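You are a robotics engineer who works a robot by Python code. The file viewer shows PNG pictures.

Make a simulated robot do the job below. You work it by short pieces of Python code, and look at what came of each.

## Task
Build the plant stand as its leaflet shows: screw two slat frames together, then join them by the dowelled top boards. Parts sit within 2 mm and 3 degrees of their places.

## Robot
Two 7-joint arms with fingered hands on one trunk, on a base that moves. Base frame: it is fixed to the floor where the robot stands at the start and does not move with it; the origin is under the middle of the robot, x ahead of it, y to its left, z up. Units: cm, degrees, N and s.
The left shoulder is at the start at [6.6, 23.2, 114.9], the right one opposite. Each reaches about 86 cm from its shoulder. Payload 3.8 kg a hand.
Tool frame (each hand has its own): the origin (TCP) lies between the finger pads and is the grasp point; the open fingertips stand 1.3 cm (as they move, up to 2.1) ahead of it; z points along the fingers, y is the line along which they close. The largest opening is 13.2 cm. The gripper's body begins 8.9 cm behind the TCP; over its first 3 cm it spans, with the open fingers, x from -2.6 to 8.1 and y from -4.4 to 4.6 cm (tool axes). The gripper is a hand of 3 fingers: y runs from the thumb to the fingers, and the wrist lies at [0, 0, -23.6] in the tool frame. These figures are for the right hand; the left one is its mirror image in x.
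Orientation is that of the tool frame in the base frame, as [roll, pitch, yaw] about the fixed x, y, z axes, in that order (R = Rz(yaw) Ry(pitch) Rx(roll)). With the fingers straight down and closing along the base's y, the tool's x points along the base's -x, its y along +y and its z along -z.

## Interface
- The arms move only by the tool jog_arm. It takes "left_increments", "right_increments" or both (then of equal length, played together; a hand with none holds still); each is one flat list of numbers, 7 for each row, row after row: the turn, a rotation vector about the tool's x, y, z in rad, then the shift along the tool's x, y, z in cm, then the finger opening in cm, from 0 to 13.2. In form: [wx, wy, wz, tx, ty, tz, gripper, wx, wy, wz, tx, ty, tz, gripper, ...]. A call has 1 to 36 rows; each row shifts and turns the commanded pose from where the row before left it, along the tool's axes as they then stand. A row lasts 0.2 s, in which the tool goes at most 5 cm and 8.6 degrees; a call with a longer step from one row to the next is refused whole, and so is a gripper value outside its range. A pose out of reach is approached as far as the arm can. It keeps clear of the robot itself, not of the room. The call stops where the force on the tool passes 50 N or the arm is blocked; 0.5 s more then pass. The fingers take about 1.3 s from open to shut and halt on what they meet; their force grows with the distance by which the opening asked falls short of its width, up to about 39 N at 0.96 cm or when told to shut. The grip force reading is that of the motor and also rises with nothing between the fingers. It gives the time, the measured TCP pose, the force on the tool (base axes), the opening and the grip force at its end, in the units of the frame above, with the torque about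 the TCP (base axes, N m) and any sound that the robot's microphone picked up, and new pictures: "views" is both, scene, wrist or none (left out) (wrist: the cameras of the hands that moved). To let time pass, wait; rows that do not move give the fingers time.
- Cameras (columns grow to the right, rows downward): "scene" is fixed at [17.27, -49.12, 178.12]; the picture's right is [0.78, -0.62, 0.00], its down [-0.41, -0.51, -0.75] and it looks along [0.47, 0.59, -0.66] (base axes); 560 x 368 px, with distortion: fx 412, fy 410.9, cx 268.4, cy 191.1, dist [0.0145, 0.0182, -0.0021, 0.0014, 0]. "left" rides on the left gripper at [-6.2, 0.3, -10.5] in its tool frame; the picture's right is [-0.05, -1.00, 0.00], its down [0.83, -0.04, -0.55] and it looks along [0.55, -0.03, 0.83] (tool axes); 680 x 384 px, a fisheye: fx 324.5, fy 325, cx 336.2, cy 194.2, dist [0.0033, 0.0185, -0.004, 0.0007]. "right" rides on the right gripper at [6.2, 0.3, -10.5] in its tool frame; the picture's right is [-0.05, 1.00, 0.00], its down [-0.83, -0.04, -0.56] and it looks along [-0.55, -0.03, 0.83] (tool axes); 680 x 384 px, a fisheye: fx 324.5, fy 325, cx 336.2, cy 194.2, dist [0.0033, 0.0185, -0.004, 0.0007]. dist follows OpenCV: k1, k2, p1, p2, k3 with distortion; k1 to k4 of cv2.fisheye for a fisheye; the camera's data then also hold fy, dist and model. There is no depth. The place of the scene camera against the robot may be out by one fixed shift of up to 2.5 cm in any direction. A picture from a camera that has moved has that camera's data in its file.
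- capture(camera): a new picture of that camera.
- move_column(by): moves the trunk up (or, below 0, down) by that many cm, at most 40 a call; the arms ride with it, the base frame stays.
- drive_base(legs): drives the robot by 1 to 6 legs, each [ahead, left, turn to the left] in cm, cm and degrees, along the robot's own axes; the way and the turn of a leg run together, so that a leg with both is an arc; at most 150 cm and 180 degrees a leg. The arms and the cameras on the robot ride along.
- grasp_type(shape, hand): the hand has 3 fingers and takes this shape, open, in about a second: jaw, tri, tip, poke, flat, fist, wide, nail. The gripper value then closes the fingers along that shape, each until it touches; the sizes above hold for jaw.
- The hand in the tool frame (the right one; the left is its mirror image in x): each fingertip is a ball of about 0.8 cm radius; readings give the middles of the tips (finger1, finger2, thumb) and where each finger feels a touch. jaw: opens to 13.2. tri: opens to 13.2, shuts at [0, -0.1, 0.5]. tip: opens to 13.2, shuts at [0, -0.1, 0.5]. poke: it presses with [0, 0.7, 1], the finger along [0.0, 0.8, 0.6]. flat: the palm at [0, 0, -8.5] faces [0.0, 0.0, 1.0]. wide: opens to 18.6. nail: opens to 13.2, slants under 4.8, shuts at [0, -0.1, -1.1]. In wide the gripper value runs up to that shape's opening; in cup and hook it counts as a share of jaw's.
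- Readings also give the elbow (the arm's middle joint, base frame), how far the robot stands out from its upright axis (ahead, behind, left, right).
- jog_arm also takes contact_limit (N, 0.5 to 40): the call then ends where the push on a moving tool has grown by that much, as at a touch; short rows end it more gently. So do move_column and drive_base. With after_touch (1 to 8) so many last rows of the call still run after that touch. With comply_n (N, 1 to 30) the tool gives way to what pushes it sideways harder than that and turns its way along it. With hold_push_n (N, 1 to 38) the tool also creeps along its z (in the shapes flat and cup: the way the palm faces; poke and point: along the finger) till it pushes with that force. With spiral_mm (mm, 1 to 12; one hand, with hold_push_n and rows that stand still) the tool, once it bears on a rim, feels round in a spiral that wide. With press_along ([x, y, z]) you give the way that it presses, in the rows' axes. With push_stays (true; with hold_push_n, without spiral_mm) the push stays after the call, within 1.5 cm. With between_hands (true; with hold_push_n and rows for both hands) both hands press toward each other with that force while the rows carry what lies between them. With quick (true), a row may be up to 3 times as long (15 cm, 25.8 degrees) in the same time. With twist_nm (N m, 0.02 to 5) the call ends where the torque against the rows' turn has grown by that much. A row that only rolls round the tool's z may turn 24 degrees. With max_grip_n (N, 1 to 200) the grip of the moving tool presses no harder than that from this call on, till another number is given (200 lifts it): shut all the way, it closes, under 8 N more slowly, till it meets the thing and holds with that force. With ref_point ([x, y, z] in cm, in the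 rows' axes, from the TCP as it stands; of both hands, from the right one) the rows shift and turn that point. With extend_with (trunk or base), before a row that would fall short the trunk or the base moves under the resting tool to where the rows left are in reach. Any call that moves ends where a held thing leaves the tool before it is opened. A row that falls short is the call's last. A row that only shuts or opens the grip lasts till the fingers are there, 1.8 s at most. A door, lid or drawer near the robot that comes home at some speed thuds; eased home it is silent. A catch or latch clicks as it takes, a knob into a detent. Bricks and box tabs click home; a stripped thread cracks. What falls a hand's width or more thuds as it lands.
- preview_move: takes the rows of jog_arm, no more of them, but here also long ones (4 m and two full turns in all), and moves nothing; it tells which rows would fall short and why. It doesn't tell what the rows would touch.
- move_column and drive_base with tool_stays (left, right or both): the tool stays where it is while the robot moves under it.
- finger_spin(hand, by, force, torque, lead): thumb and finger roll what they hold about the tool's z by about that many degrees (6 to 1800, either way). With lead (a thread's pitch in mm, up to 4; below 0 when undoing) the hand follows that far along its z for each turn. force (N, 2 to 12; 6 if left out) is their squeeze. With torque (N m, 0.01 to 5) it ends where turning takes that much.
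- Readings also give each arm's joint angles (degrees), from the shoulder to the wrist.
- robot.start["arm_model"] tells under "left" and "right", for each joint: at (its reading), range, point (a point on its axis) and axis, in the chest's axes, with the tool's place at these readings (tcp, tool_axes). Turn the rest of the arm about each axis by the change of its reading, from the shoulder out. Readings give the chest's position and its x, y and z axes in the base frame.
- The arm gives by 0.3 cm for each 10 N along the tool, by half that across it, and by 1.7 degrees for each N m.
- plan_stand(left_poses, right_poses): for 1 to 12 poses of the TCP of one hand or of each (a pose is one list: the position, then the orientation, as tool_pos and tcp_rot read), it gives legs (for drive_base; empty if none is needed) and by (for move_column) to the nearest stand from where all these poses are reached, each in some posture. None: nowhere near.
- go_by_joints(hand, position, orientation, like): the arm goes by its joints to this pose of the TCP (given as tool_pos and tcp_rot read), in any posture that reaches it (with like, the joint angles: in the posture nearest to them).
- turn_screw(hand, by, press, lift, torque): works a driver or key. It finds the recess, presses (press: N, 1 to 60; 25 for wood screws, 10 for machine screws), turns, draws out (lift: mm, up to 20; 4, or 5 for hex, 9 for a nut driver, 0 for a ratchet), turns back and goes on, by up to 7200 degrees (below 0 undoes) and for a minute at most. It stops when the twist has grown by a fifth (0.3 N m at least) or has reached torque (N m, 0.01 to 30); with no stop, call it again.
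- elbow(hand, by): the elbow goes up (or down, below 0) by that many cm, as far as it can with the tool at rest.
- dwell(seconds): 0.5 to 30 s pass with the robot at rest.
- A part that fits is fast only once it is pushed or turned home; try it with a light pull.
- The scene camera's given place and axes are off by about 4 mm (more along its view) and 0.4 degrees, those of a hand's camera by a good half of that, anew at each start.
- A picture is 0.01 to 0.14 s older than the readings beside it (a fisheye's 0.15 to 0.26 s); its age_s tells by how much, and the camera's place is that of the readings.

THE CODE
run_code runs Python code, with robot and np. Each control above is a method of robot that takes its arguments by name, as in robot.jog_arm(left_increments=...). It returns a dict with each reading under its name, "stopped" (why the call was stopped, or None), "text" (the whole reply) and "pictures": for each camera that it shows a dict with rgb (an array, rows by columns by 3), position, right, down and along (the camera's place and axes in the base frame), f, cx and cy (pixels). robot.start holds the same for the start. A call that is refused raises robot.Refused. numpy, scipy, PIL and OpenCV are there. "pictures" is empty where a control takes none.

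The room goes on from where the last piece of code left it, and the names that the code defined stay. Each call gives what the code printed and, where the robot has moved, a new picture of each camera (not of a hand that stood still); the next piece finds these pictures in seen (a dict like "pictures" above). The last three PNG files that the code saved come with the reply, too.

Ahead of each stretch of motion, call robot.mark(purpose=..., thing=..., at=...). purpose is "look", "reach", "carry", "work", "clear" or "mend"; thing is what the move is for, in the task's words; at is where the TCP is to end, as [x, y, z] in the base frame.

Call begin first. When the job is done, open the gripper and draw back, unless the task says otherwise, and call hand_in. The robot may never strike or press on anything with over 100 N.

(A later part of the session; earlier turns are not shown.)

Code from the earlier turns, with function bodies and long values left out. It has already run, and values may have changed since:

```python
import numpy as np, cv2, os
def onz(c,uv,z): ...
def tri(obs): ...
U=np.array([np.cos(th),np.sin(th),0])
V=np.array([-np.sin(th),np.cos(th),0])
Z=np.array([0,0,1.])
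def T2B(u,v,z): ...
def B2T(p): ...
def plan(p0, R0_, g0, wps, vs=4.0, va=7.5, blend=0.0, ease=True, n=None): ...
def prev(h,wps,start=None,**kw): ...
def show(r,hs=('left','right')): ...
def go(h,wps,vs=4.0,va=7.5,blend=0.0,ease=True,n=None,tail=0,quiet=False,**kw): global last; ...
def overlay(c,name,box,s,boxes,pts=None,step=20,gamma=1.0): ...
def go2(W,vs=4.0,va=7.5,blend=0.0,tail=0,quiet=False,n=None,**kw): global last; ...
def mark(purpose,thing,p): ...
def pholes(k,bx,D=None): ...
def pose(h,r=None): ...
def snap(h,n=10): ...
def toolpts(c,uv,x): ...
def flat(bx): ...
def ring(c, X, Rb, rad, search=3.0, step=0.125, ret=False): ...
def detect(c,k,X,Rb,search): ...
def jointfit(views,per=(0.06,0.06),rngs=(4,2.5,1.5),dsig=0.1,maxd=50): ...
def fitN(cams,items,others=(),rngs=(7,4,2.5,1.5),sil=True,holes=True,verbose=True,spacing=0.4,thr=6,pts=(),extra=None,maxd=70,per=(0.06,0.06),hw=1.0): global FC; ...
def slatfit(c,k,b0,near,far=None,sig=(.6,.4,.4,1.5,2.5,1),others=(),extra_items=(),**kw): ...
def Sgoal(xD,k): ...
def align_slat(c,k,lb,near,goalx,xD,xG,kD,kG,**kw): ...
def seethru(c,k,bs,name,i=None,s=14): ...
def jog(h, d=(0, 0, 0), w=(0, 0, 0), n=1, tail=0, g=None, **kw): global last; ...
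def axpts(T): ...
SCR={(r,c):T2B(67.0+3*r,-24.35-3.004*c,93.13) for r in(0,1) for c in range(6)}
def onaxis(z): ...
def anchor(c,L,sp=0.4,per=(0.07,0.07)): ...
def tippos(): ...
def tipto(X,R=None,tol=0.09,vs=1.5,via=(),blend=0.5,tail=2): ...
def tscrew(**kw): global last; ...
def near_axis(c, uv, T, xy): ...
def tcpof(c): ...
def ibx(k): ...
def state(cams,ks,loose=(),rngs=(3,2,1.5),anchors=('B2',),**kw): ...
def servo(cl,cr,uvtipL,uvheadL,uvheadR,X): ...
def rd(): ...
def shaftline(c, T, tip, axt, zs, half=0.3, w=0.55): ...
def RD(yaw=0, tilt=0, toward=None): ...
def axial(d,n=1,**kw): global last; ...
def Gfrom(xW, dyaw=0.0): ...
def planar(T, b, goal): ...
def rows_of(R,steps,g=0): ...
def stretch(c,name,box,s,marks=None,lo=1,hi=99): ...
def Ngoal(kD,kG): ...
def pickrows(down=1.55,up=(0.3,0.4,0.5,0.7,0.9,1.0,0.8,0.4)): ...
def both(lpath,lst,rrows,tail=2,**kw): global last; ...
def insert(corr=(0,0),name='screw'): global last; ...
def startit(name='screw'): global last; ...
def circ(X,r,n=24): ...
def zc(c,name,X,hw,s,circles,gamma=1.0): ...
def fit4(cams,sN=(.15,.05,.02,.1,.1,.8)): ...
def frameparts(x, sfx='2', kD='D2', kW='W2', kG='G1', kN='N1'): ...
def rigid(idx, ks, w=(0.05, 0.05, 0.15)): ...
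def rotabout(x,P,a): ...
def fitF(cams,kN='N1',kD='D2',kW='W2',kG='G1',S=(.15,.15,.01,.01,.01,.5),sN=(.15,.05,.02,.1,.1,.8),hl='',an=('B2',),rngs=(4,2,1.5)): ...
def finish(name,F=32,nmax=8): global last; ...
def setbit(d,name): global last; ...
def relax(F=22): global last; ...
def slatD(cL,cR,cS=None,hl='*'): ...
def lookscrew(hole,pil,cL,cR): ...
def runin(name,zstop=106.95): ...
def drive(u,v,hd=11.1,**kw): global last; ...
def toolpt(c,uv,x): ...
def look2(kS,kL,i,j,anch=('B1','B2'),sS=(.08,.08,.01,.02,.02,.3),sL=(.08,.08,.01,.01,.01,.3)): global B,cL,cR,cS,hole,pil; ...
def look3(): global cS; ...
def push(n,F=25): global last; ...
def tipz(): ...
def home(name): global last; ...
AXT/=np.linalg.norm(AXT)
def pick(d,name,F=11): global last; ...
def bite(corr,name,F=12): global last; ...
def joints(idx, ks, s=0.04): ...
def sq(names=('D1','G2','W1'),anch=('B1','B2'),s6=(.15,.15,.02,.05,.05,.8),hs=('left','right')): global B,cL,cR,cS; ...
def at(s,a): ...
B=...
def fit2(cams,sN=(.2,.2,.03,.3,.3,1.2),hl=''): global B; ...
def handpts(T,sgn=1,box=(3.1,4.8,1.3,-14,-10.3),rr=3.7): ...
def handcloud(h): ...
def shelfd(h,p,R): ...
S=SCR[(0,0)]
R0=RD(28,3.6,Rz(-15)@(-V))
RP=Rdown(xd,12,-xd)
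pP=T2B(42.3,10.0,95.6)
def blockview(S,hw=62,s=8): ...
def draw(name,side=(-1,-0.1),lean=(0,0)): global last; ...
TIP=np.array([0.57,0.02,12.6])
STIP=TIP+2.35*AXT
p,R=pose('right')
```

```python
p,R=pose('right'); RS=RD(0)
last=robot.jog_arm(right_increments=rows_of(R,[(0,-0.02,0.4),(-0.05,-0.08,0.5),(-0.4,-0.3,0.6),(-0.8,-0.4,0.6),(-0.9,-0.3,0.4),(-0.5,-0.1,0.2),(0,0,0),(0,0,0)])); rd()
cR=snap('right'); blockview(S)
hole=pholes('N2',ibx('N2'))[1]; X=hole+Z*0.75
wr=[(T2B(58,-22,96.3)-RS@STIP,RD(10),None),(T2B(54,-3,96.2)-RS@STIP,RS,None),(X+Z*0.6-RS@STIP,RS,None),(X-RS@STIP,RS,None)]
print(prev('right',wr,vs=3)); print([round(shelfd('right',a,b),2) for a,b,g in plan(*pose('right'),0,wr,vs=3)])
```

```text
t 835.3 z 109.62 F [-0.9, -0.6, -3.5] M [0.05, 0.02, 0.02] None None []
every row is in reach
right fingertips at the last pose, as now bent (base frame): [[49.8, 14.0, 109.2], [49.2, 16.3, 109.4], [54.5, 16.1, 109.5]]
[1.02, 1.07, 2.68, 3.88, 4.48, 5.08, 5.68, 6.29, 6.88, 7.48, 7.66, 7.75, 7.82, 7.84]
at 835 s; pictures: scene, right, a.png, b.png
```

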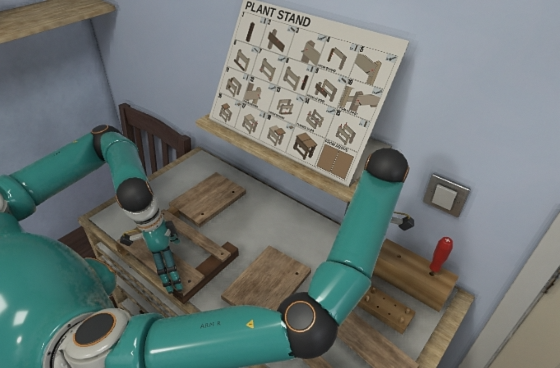

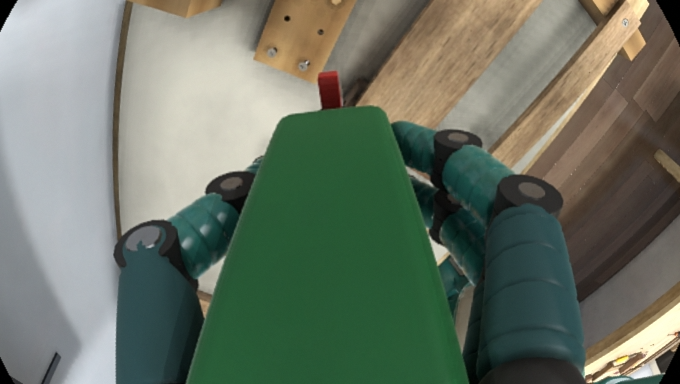

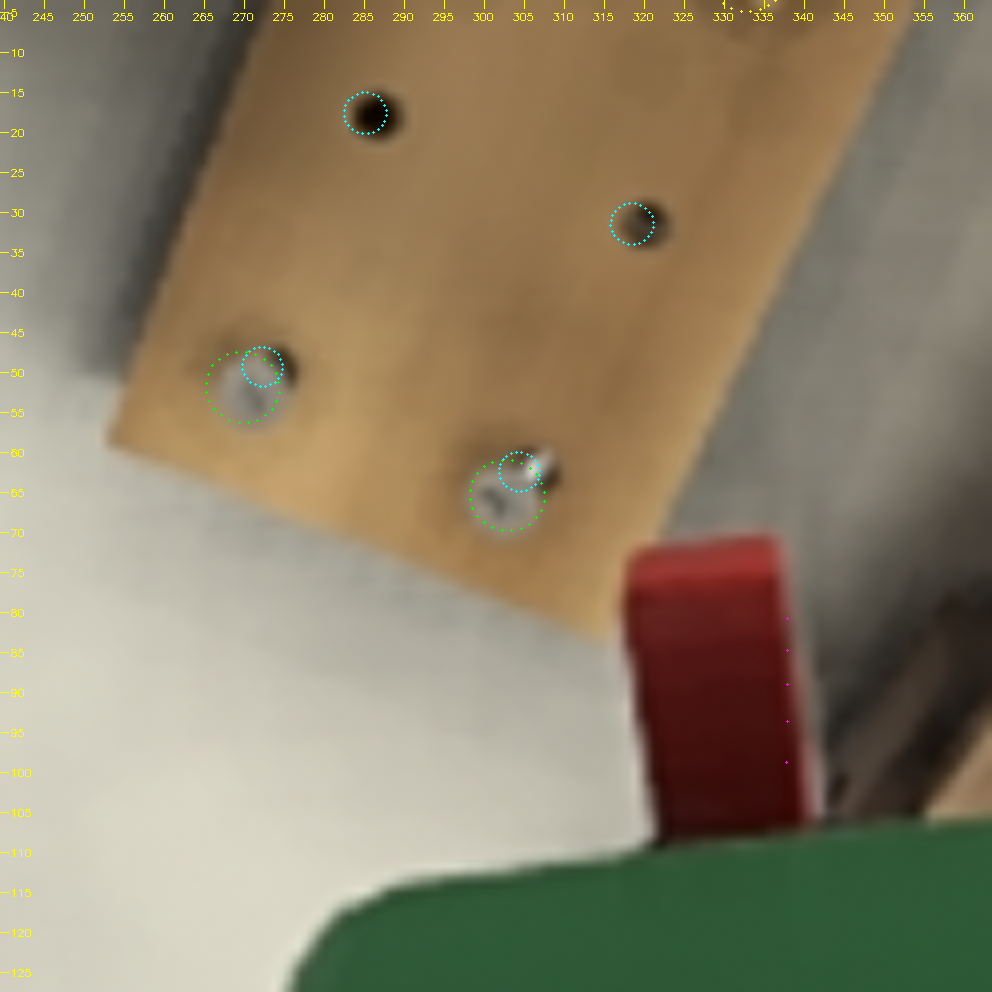

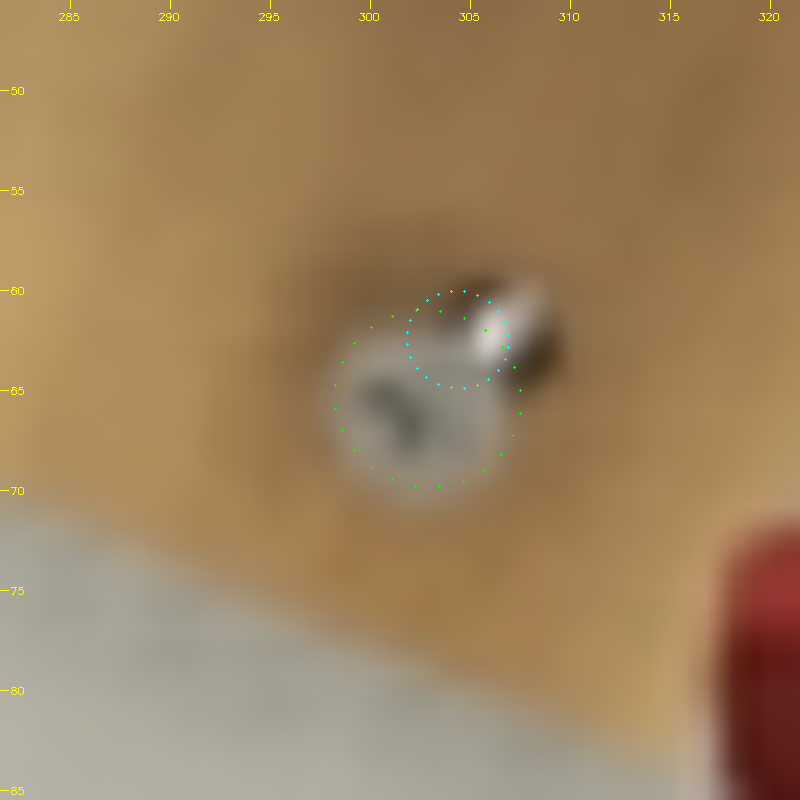

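```python
TIP=np.array([0.49,0.0,12.6]); STIP=TIP+2.35*AXT
Sh=S+T2B(0.11,0.07,0); mark('mend','screw 7 (set the bit again)',Sh+Z*0.4-R0@TIP)
go('right',[(Sh+Z*1.2-U*0.8-V*0.4-R0@TIP,R0,None),(Sh+Z*0.6-U*0.05-R0@TIP,R0,None),(Sh+Z*0.35-R0@TIP,R0,None)],vs=0.6,blend=0.3,tail=2,contact_limit=3)
cR=snap('right'); blockview(S); print(B2T(tippos()-Sh),shelfd('right',*pose('right')))
zc(cR,'c.png',Sh,20,20,[(circ(Sh,0.39),(0,255,0))],gamma=0.6)
```

```text
right T [ 66.99 -25.02 106.23] rot [-177.5, 5.0, -50.7] F [-0.6, -0.4, -3.5] w 3.45 gf 38.6 J [106.0, 73.9, -65.3, 61.8, -80.1, 104.9, -13.4]
  err [0.12 0.1  0.13] 0.07 t 838.0
[0.11 0.1  0.48] 0.3165176373762991
at 838 s; pictures: scene, right, a.png, b.png, c.png
```

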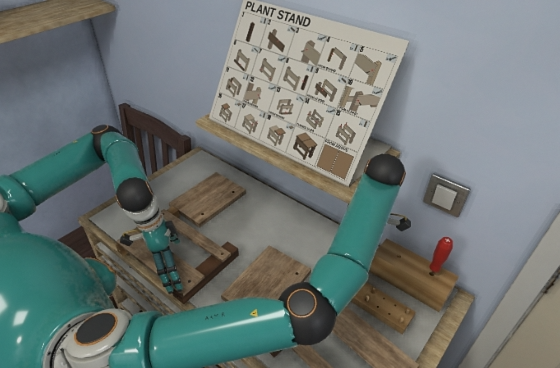

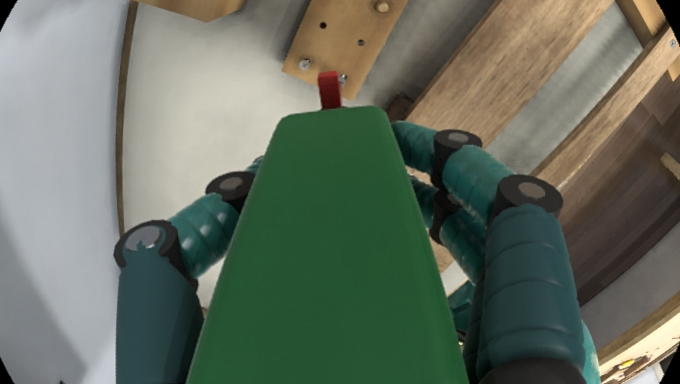

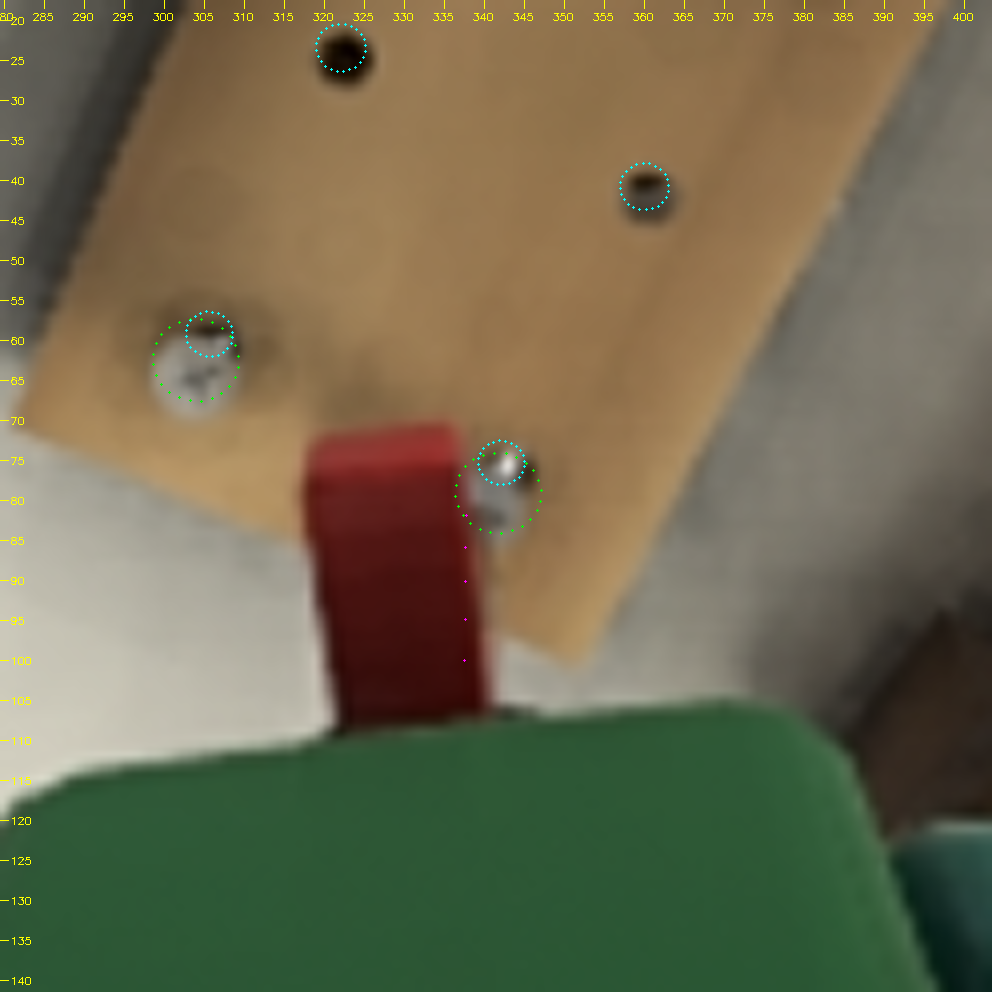

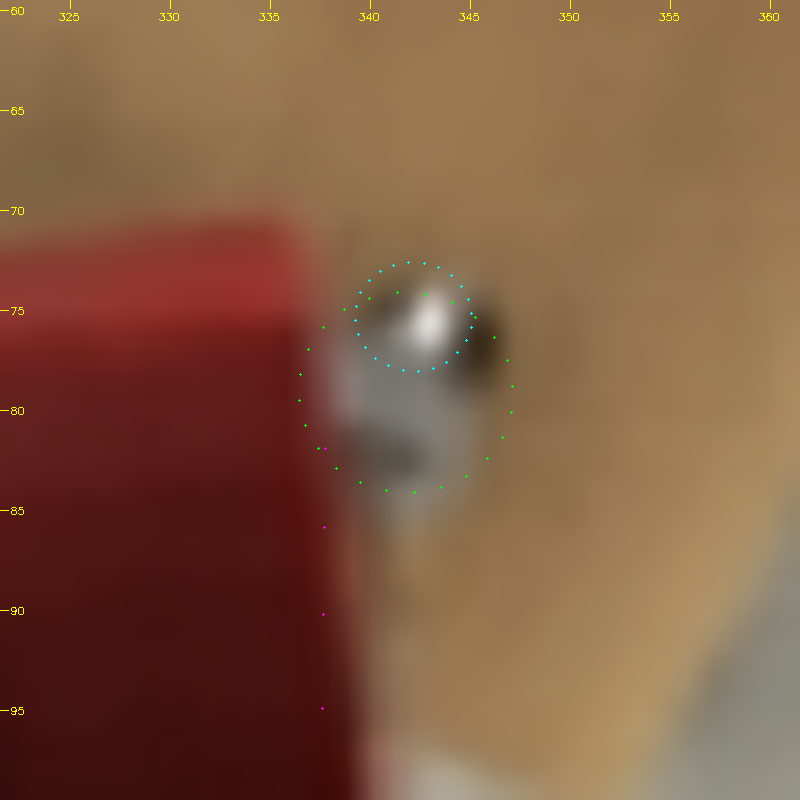

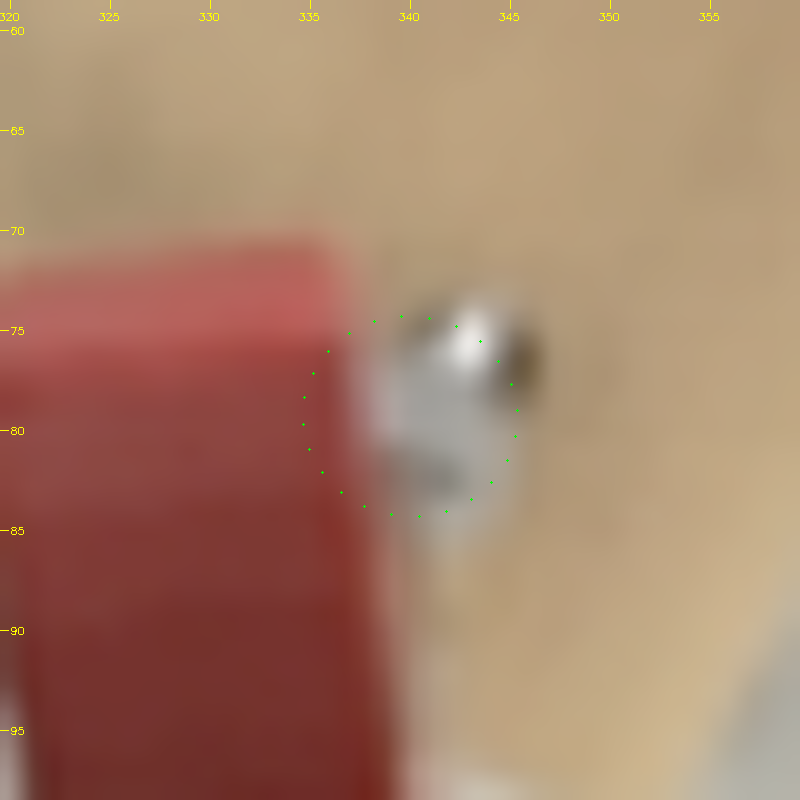

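```python
Xh=onz(cR,(340.2,81.0),93.13)[0]; e=B2T(Xh-tippos()); print(e)
p,R=pose('right')
last=robot.jog_arm(right_increments=rows_of(R,[(e[0]-0.02,e[1]-0.03,-0.1),(0,0,-0.1),(0,0,0),(0,0,0)])); rd()
cR=snap('right'); blockview(S); print(B2T(tippos()-Xh))
```

```text
[-0.18  0.01 -0.48]
t 838.9 z 105.89 F [-1.1, -0.2, -1.8] M [0.0, -0.01, -0.01] None None []
[ 0.05 -0.1   0.14]
at 839 s; pictures: scene, a.png, b.png
```

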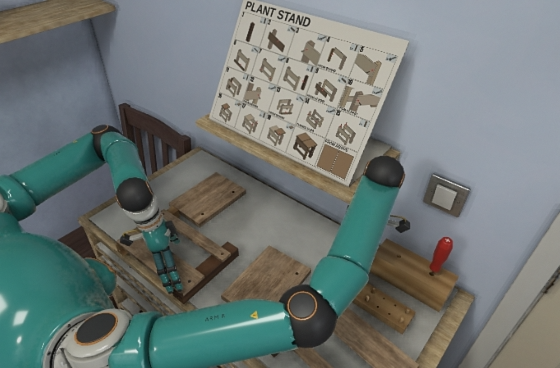

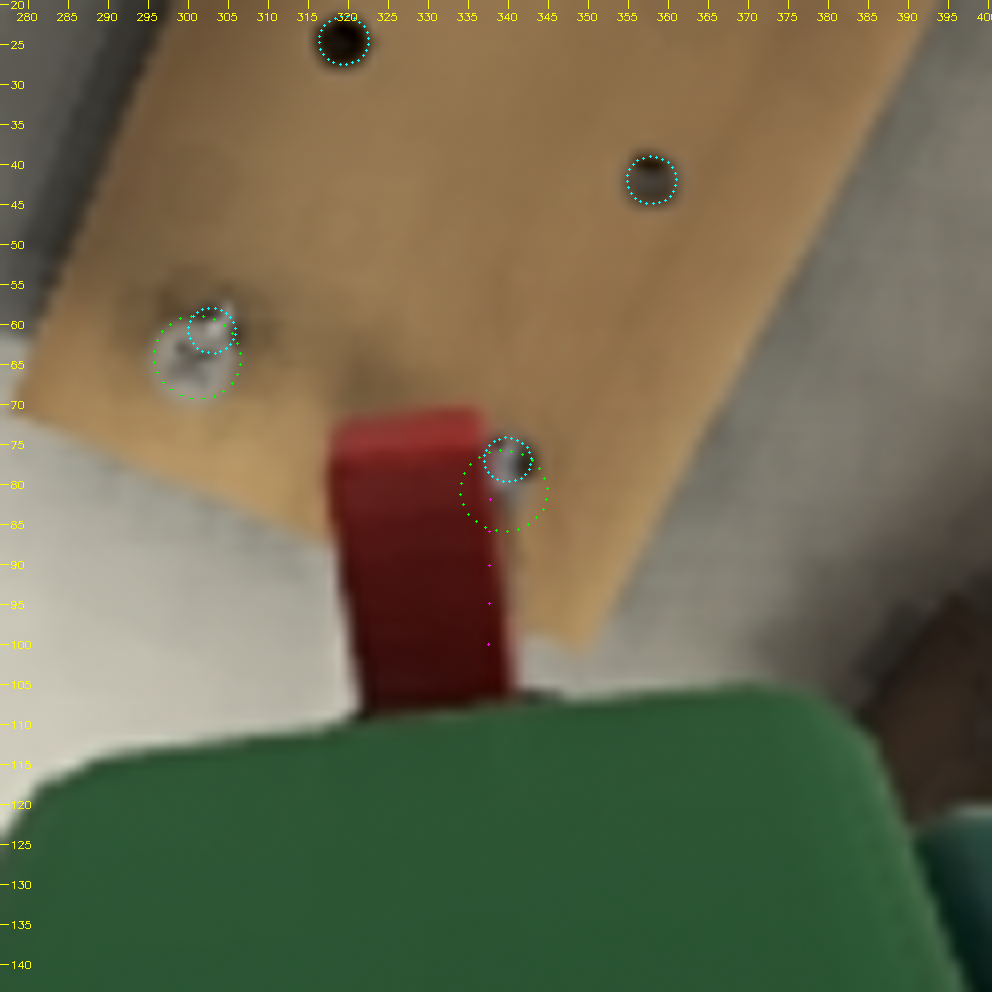

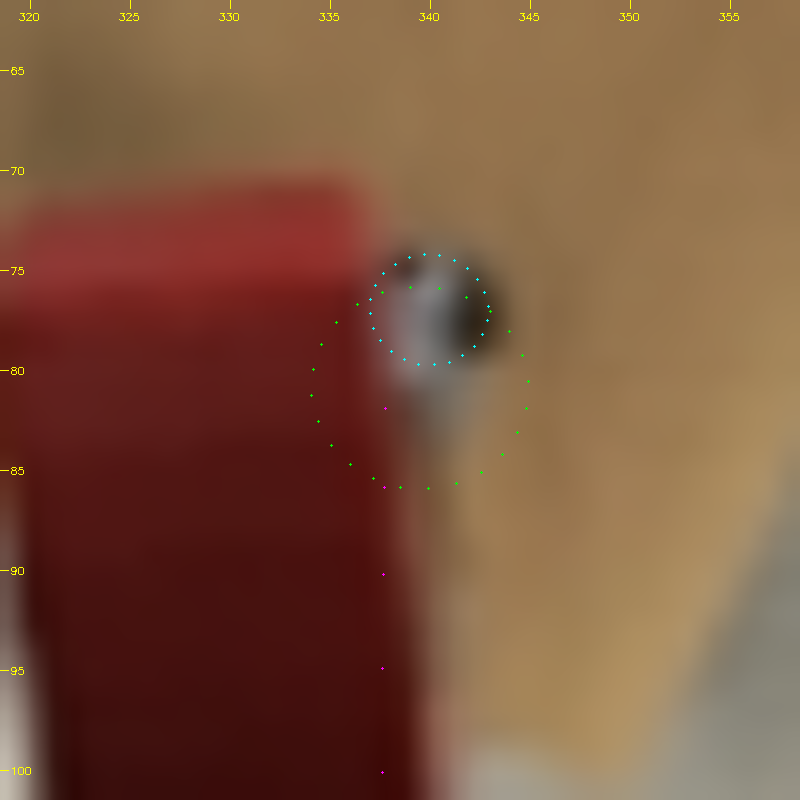

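```python
p,R=pose('right'); ax=[float(a) for a in AXT]; mark('work','screw 7 (take it on the bit)',p-Z*0.4)
last=robot.jog_arm(right_increments=rows_of(R,[(0,0,-0.1),(0,0,-0.1)]+[(0,0,0)]*4),hold_push_n=5,press_along=ax); rd(); print(B2T(tippos()-S))
e=B2T(S+T2B(-0.06,-0.2,0)-tippos())
last=robot.jog_arm(right_increments=rows_of(R,[(e[0]/3,e[1]/3,0)]*3+[(0,0,0)]*3),hold_push_n=6,press_along=ax); rd(); print(B2T(tippos()-S))
cR=snap('right'); blockview(S)
```

```text
t 840.3 z 105.78 F [0.6, 0.3, 2.7] M [0.13, -0.06, 0.02] None None []
[0.17 0.09 0.06]
t 841.9 z 105.64 F [0.6, -0.6, 1.7] M [0.05, 0.0, 0.0] None None []
[-0.13 -0.21 -0.1 ]
at 842 s; pictures: scene, right, a.png, b.png
```

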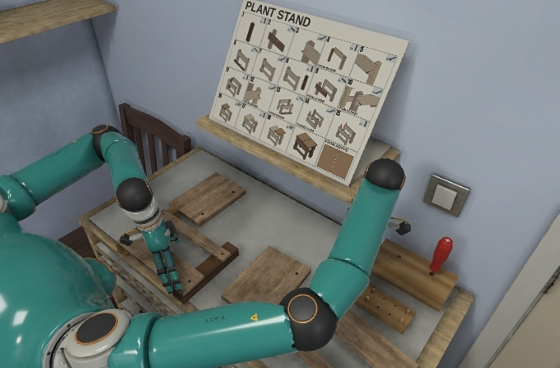

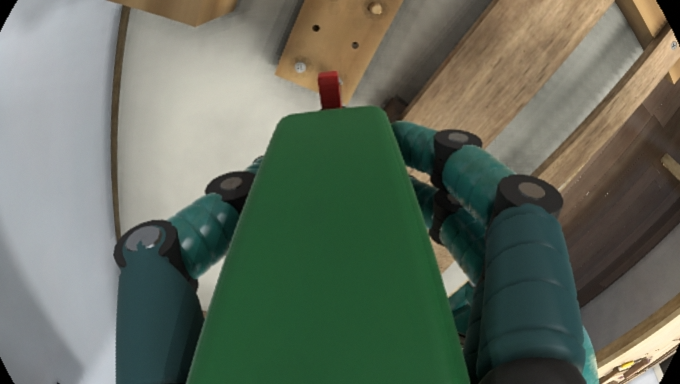

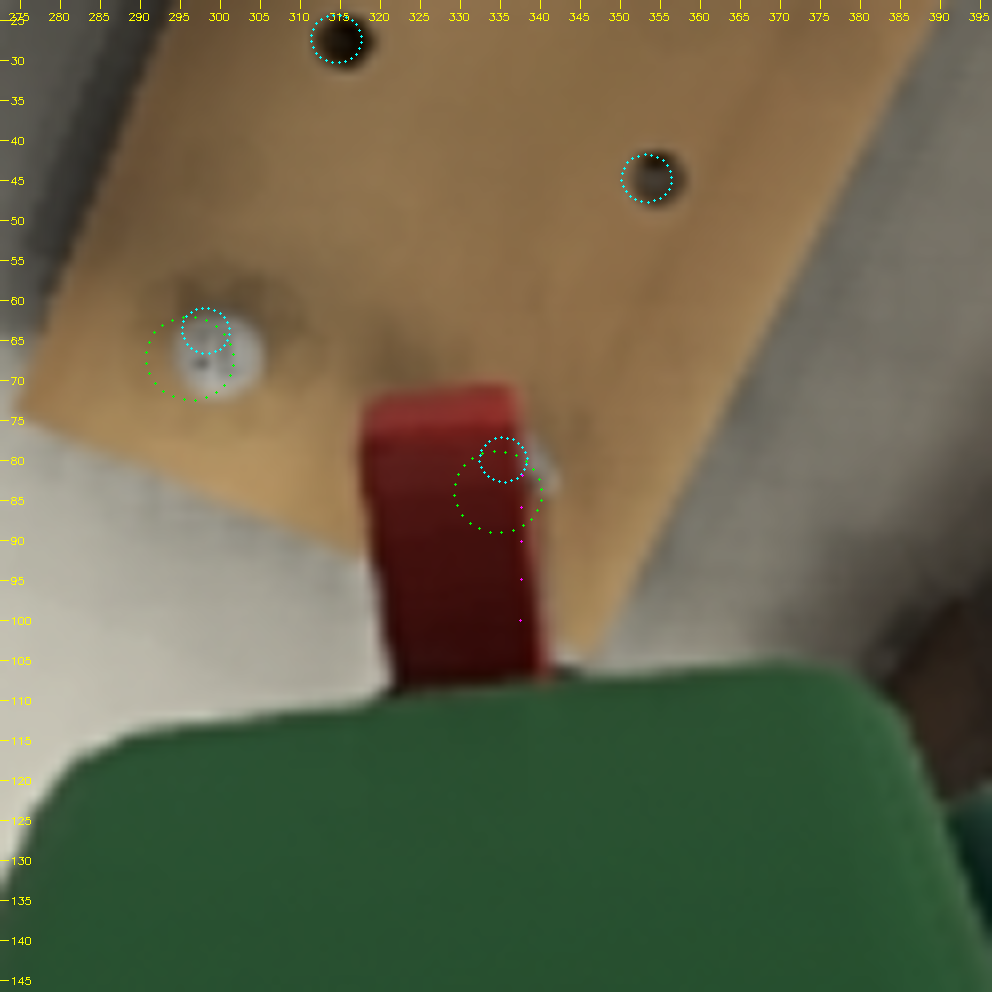

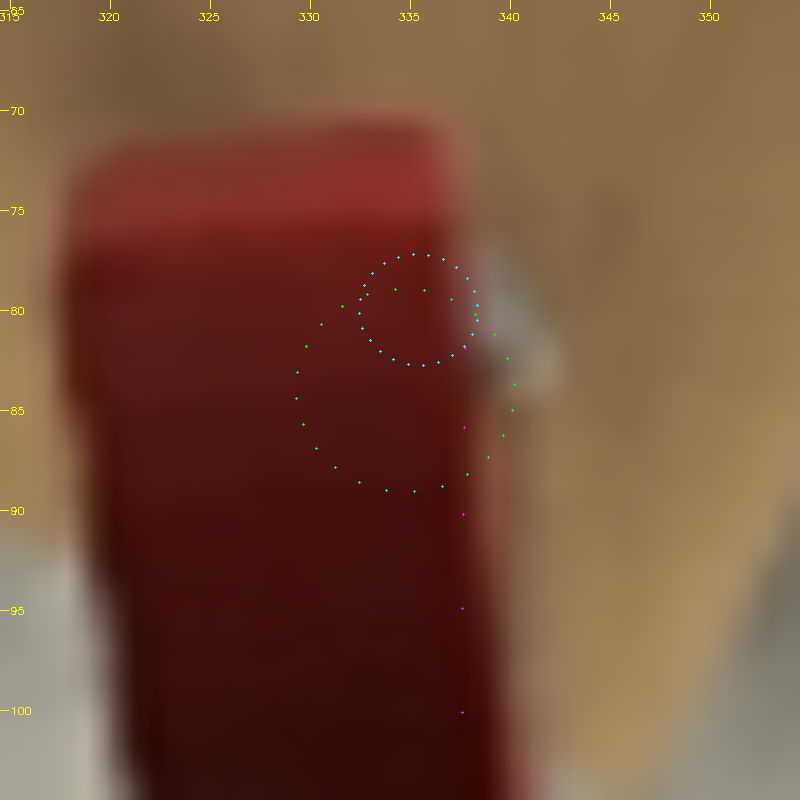

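```python
p,R=pose('right')
last=robot.jog_arm(right_increments=rows_of(R,[(0,-0.03,-0.05)]+[(0,0,0)]*5),hold_push_n=11,press_along=ax); rd(); print(B2T(tippos()-S))
last=robot.jog_arm(right_increments=rows_of(R,[(0,0,0)]*3),hold_push_n=4,press_along=ax); rd(); print(B2T(tippos()-S))
cR=snap('right'); blockview(S)
```

```text
t 843.4 z 105.49 F [1.4, -1.5, 8.0] M [0.05, -0.05, 0.08] None None []
[-0.09 -0.17 -0.21]
t 844.4 z 105.53 F [0.1, -0.3, 0.7] M [0.02, -0.07, 0.0] None None []
[-0.17 -0.21 -0.1 ]
at 845 s; pictures: scene, a.png, b.png
```

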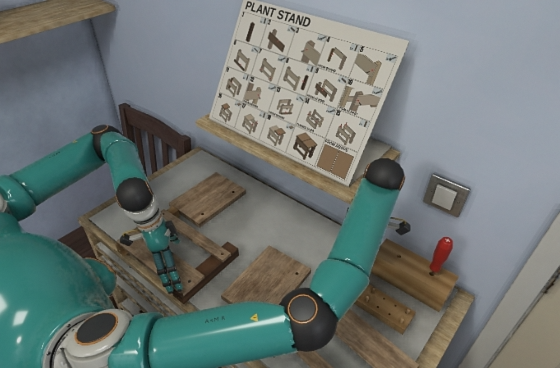

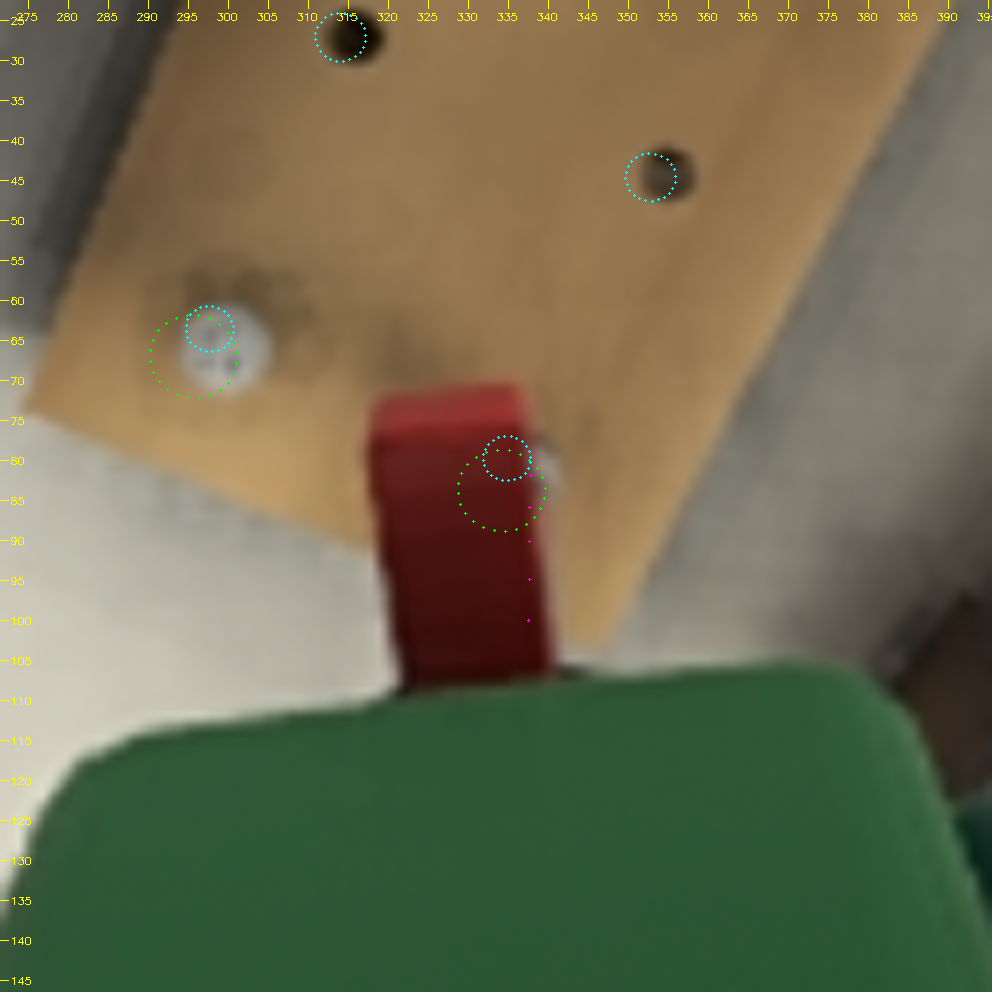

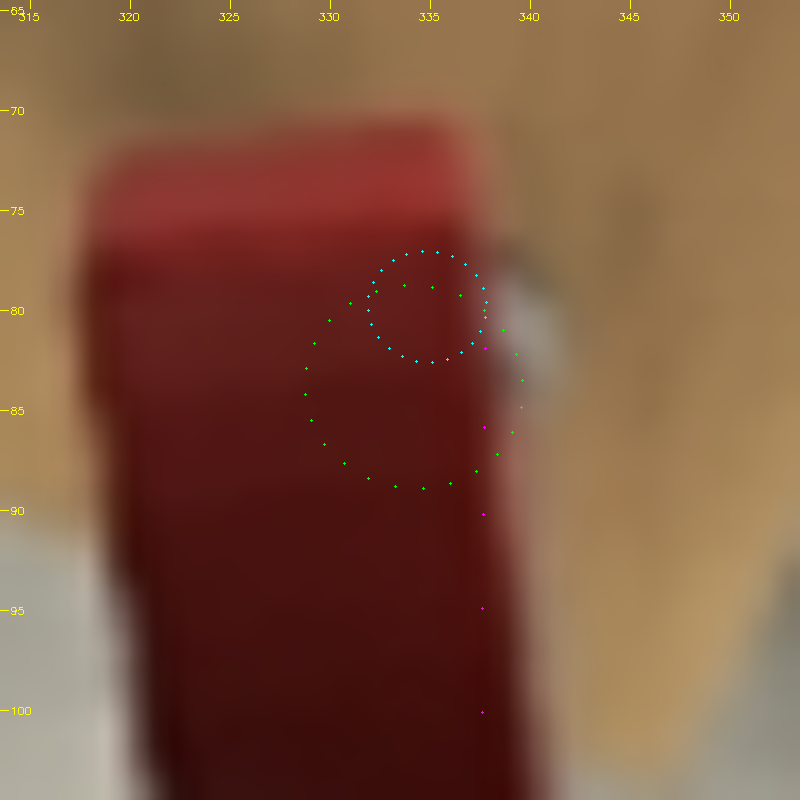

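```python
p,R=pose('right'); mark('carry','screw 7',p+Z*4); rows=[]
for d in (0.2,0.3,0.4,0.5,0.6,0.5): rows+=[0,0,0]+[float(a) for a in -AXT*d]+[0]
rows+=rows_of(R,[(-0.25,-0.2,0.5),(-0.6,-0.35,0.5),(-0.7,-0.3,0.3),(-0.4,-0.1,0.1),(0,0,0),(0,0,0)])
last=robot.jog_arm(right_increments=rows); rd()
cR=snap('right'); blockview(S)
```

```text
t 847.0 z 109.44 F [0.7, 0.6, -3.3] M [0.03, -0.01, 0.02] None None []
at 847 s; pictures: scene, right, a.png, b.png
```

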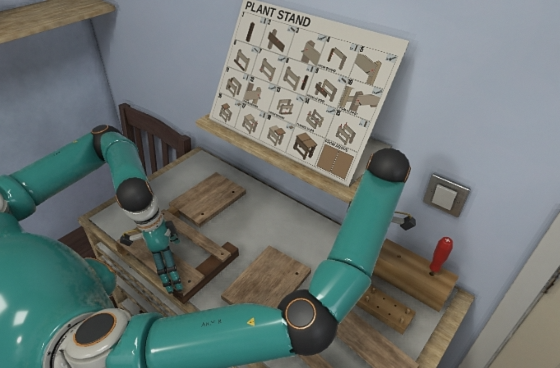

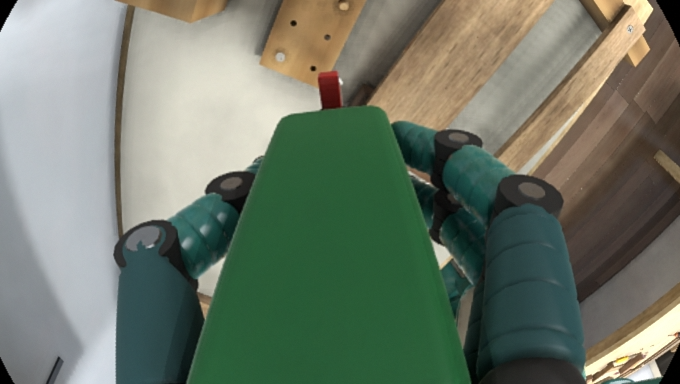

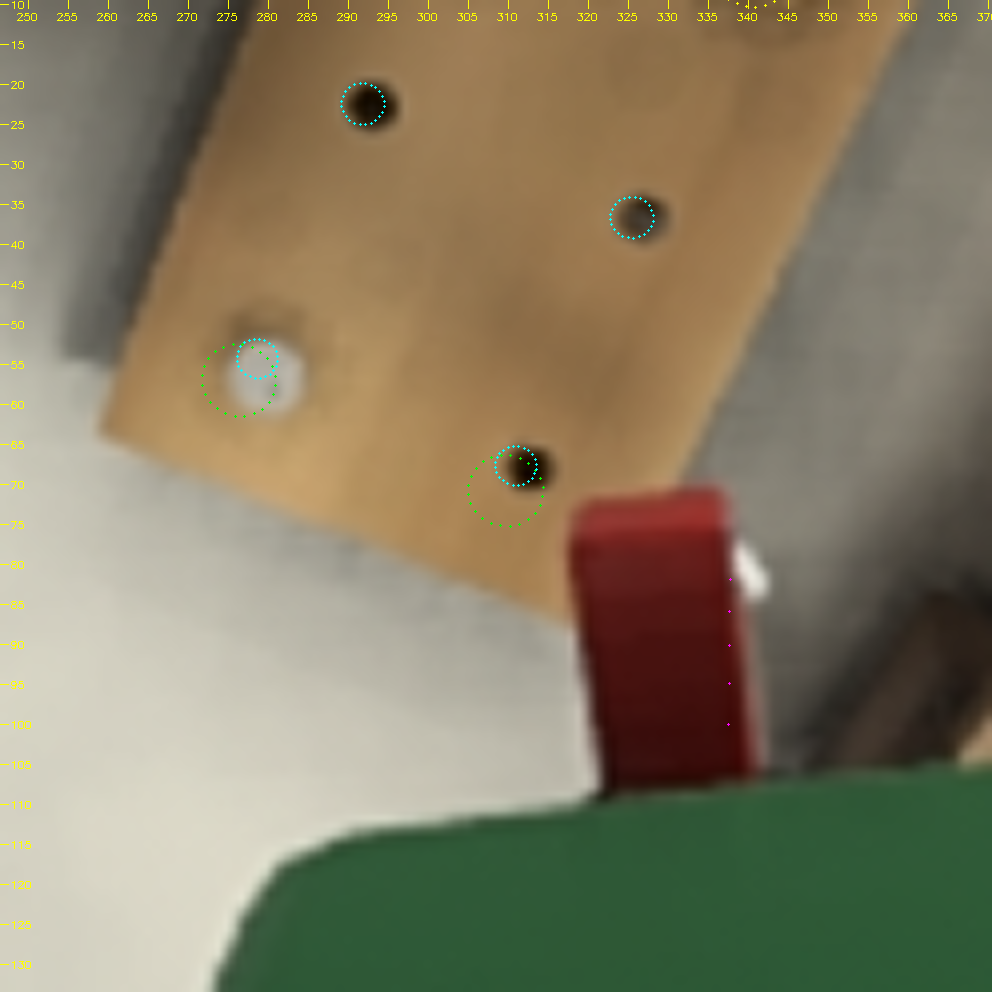

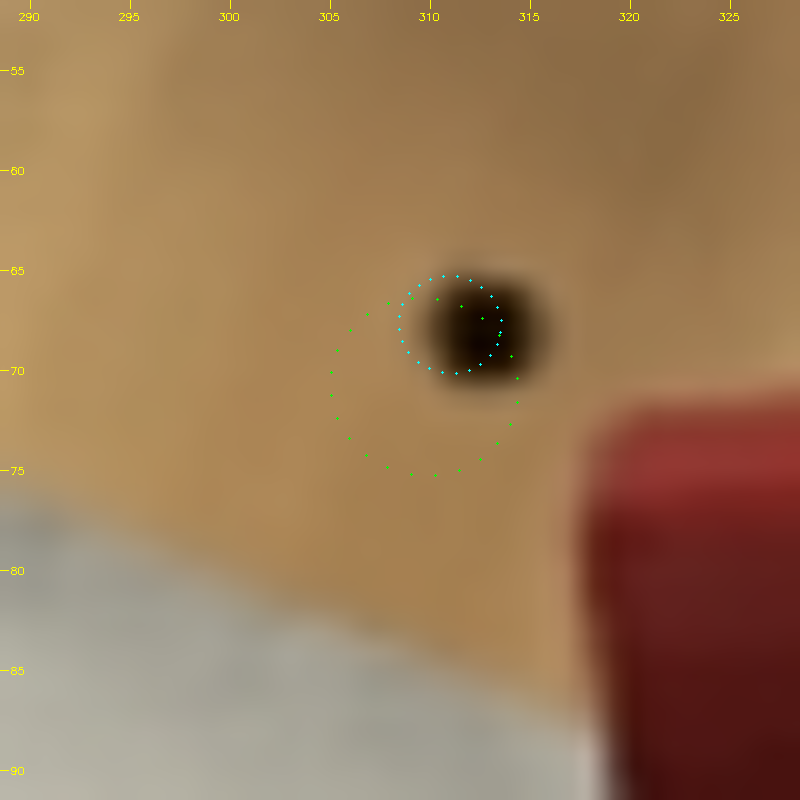

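```python
S8=onz(cR,(279.7,56.7),93.13)[0]; print(B2T(S8-SCR[(1,0)]))
TIP=np.array([0.49,-0.03,12.62]); STIP=TIP+2.3*AXT; RS=RD(0)
hole=pholes('N2',ibx('N2'))[1]; X=hole+Z*0.7
wr=[(T2B(58,-22,96.3)-RS@STIP,RD(10),None),(T2B(54,-3,96.2)-RS@STIP,RS,None),(X+Z*0.6-RS@STIP,RS,None),(X-RS@STIP,RS,None)]
mark('carry','screw 7',X-RS@STIP)
go2({'right':wr,'left':[(pP+Z*1.0,RP,1.6),(pP+Z*0.25,RP,1.6)]},vs=2.8,blend=0.5,tail=0)
p,R=pose('left'); mark('work','frame 2 (hold it down)',pP)
last=robot.jog_arm(left_increments=rows_of(R,[(0,0,-0.2),(0,0,-0.15),(0,0,-0.1),(0,0,-0.1),(0,0,-0.1)]+[(0,0,0)]*5,1.6),hold_push_n=18,push_stays=True,max_grip_n=35,press_along=[float(a) for a in R.T@(-Z)]); show(last); print(last['left_fingertips'])
cR=snap('right'); cS=snap('scene'); cL=snap('left'); fit2([cL,cS,cR],sN=(.1,.1,.02,.05,.05,.5),hl='*')
hole=pholes('N2',B[3])[1]; pil=pholes('D1',B[0])[1]; cL,cS,cR=FC; lookscrew(hole,pil,cL,cR); overlay(cR,'c.png',(230,20,480,140),5,B[:4]); print('tip-hole',B2T(tippos()-hole))
```

```text
[-0.25 -0.14  0.  ]
right T [ 53.77   5.17 109.66] rot [179.9, 2.6, -78.8] F [0.1, -0.5, -3.3] w 3.43 gf 40.0 J [118.9, 58.2, -64.2, 102.1, -68.0, 101.6, 74.7]
  err [ 0.09 -0.   -0.04] 0.27 t 850.5
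left T [42.24 10.11 95.77] rot [180.0, -12.1, -31.0] F [0.0, 0.5, -0.9] w 2.1 gf 2.7 J [105.3, 32.2, -63.6, 125.5, -96.5, 94.4, 162.7]
  err [-0.02  0.03 -0.03] 0.19 t 850.5
left T [42.2  10.05 95.65] rot [179.2, -12.2, -30.9] F [-3.1, -0.5, 18.6] w 1.64 gf 0.1 J [104.7, 32.3, -63.6, 125.4, -96.8, 93.9, 162.3]
right T [ 53.77   5.25 109.76] rot [-180.0, 2.6, -78.8] F [-0.4, 0.5, -2.8] w 3.43 gf 38.9 J [118.9, 58.3, -64.2, 102.0, -68.0, 101.6, 74.5]
[[-1.23, 1.46, 0.55], [1.19, 1.52, 0.49], [0.01, -1.76, 0.43]]
D1 ctr [48.29  5.68 91.69] rpy [   0.     -0.   -179.09]
G2 ctr [47.79 28.95 91.67] rpy [   0.      0.   -179.65]
W1 ctr [42.06 16.93 93.62] rpy [-0.    0.   91.21]
N2 ctr [53.44 17.04 93.64] rpy [-0.01  0.02 91.09]
hole-pilot D [-0.08 -0.07  0.91] G [-0.03  0.04  0.94]
tip-hole [0.02 0.1  2.98]
at 853 s; pictures: scene, right, left, a.png, b.png, c.png
```

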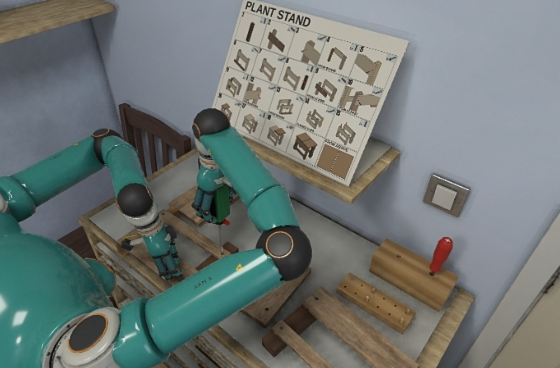

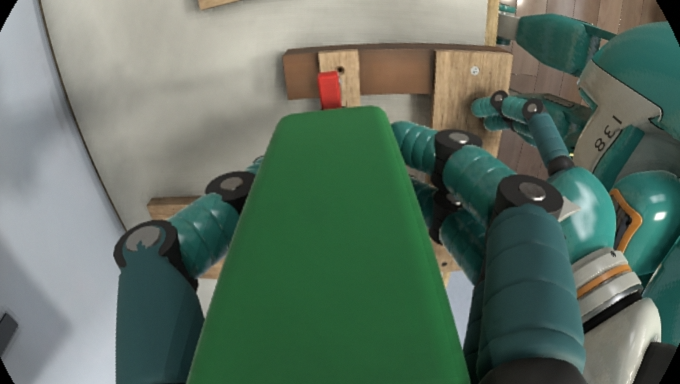

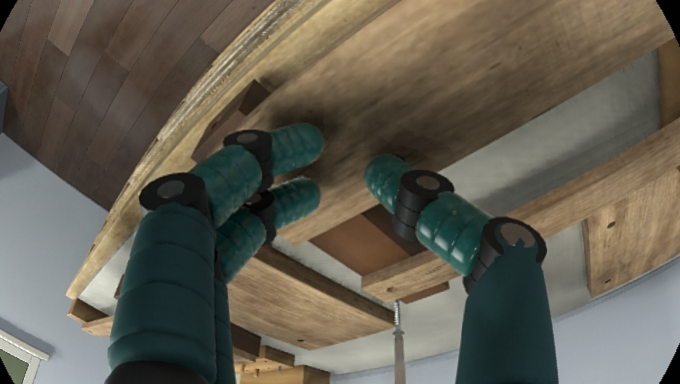

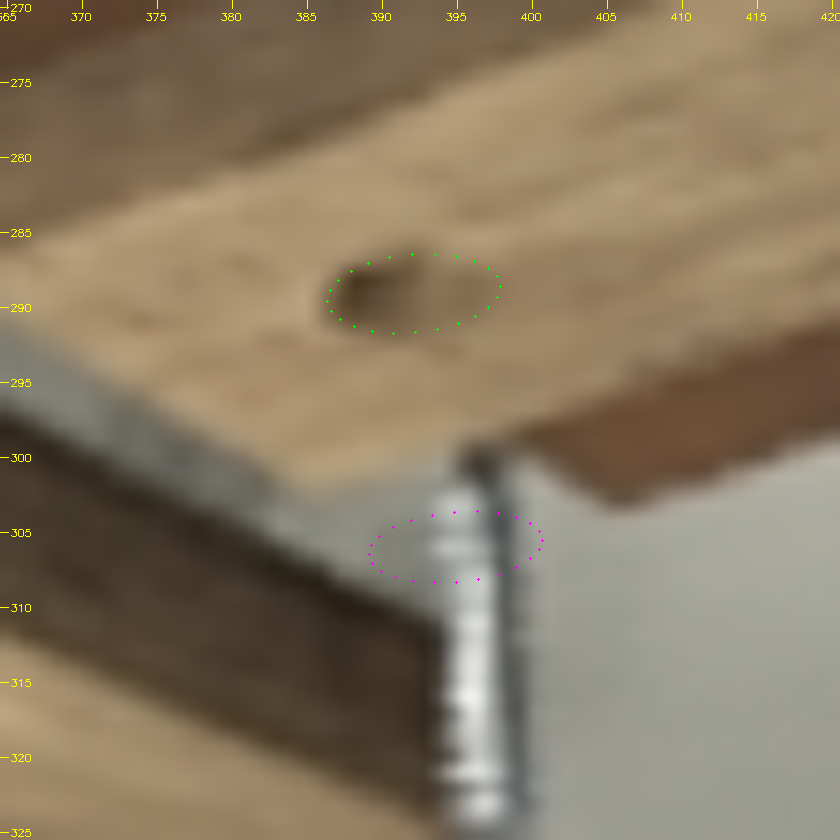

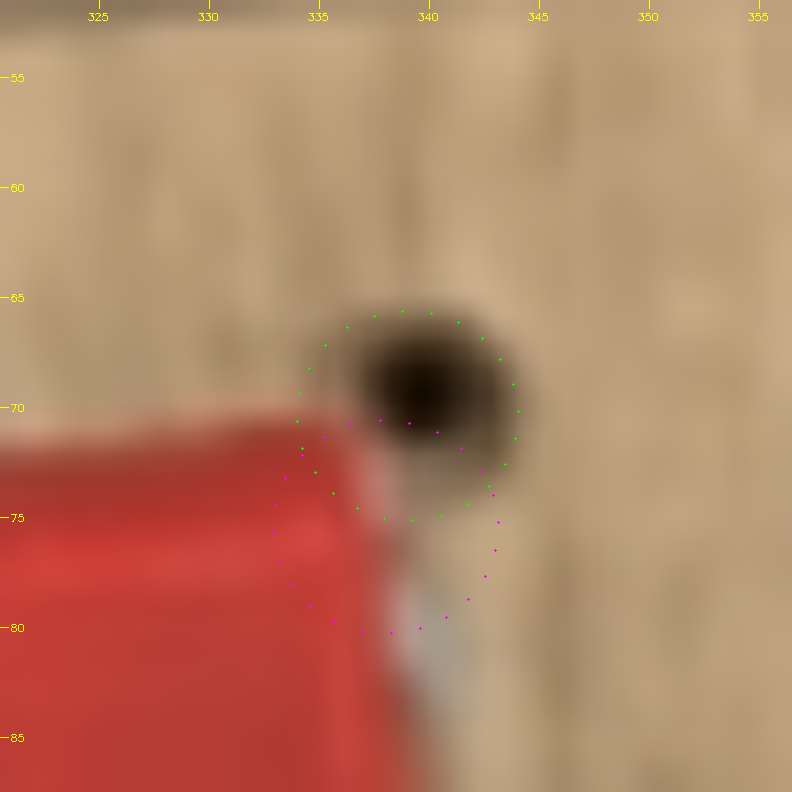

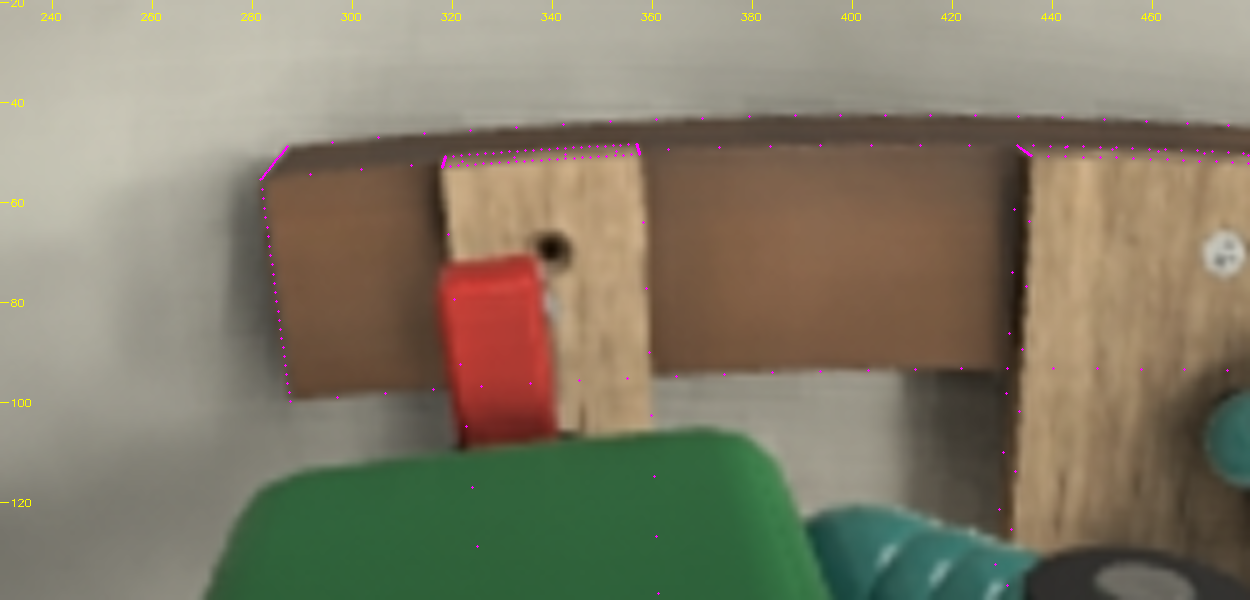

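```python
Xp,res=tri([(cL,(396.3,298.8)),(cR,(336.8,73.3))]); print('point',B2T(Xp),res,'minus hole',B2T(Xp-hole),'minus pil',B2T(Xp-pil))
p,R=pose('right'); print((Xp-p)@R)
e=B2T(hole*0.6+pil*0.4-Xp); jog('right',(e[0],e[1],-0.45),n=2,tail=2)
LK=('N2','D1',1,1); look2(*LK)
```

```text
point [53.87  5.34 94.78] [0.05, 0.05] minus hole [0.21 0.1  0.7 ] minus pil [0.13 0.02 1.6 ]
[ 0.6  -0.22 14.9 ]
right T [ 53.6    4.97 109.21] rot [179.9, 2.6, -78.8] F [0.5, -0.5, -2.9] w 3.43 gf 39.3 J [118.4, 58.6, -64.2, 102.8, -68.2, 101.2, 74.7]
N2 [53.44 17.02 91.18] D1 [  48.28    5.66 -179.13] hole [53.68  5.23 94.07] hole-pil [-0.07 -0.06  0.9 ]
hole px L [[391.4  289.61]] R [[337.78  73.31]]
at 855 s; pictures: scene, right, a.png, b.png
```

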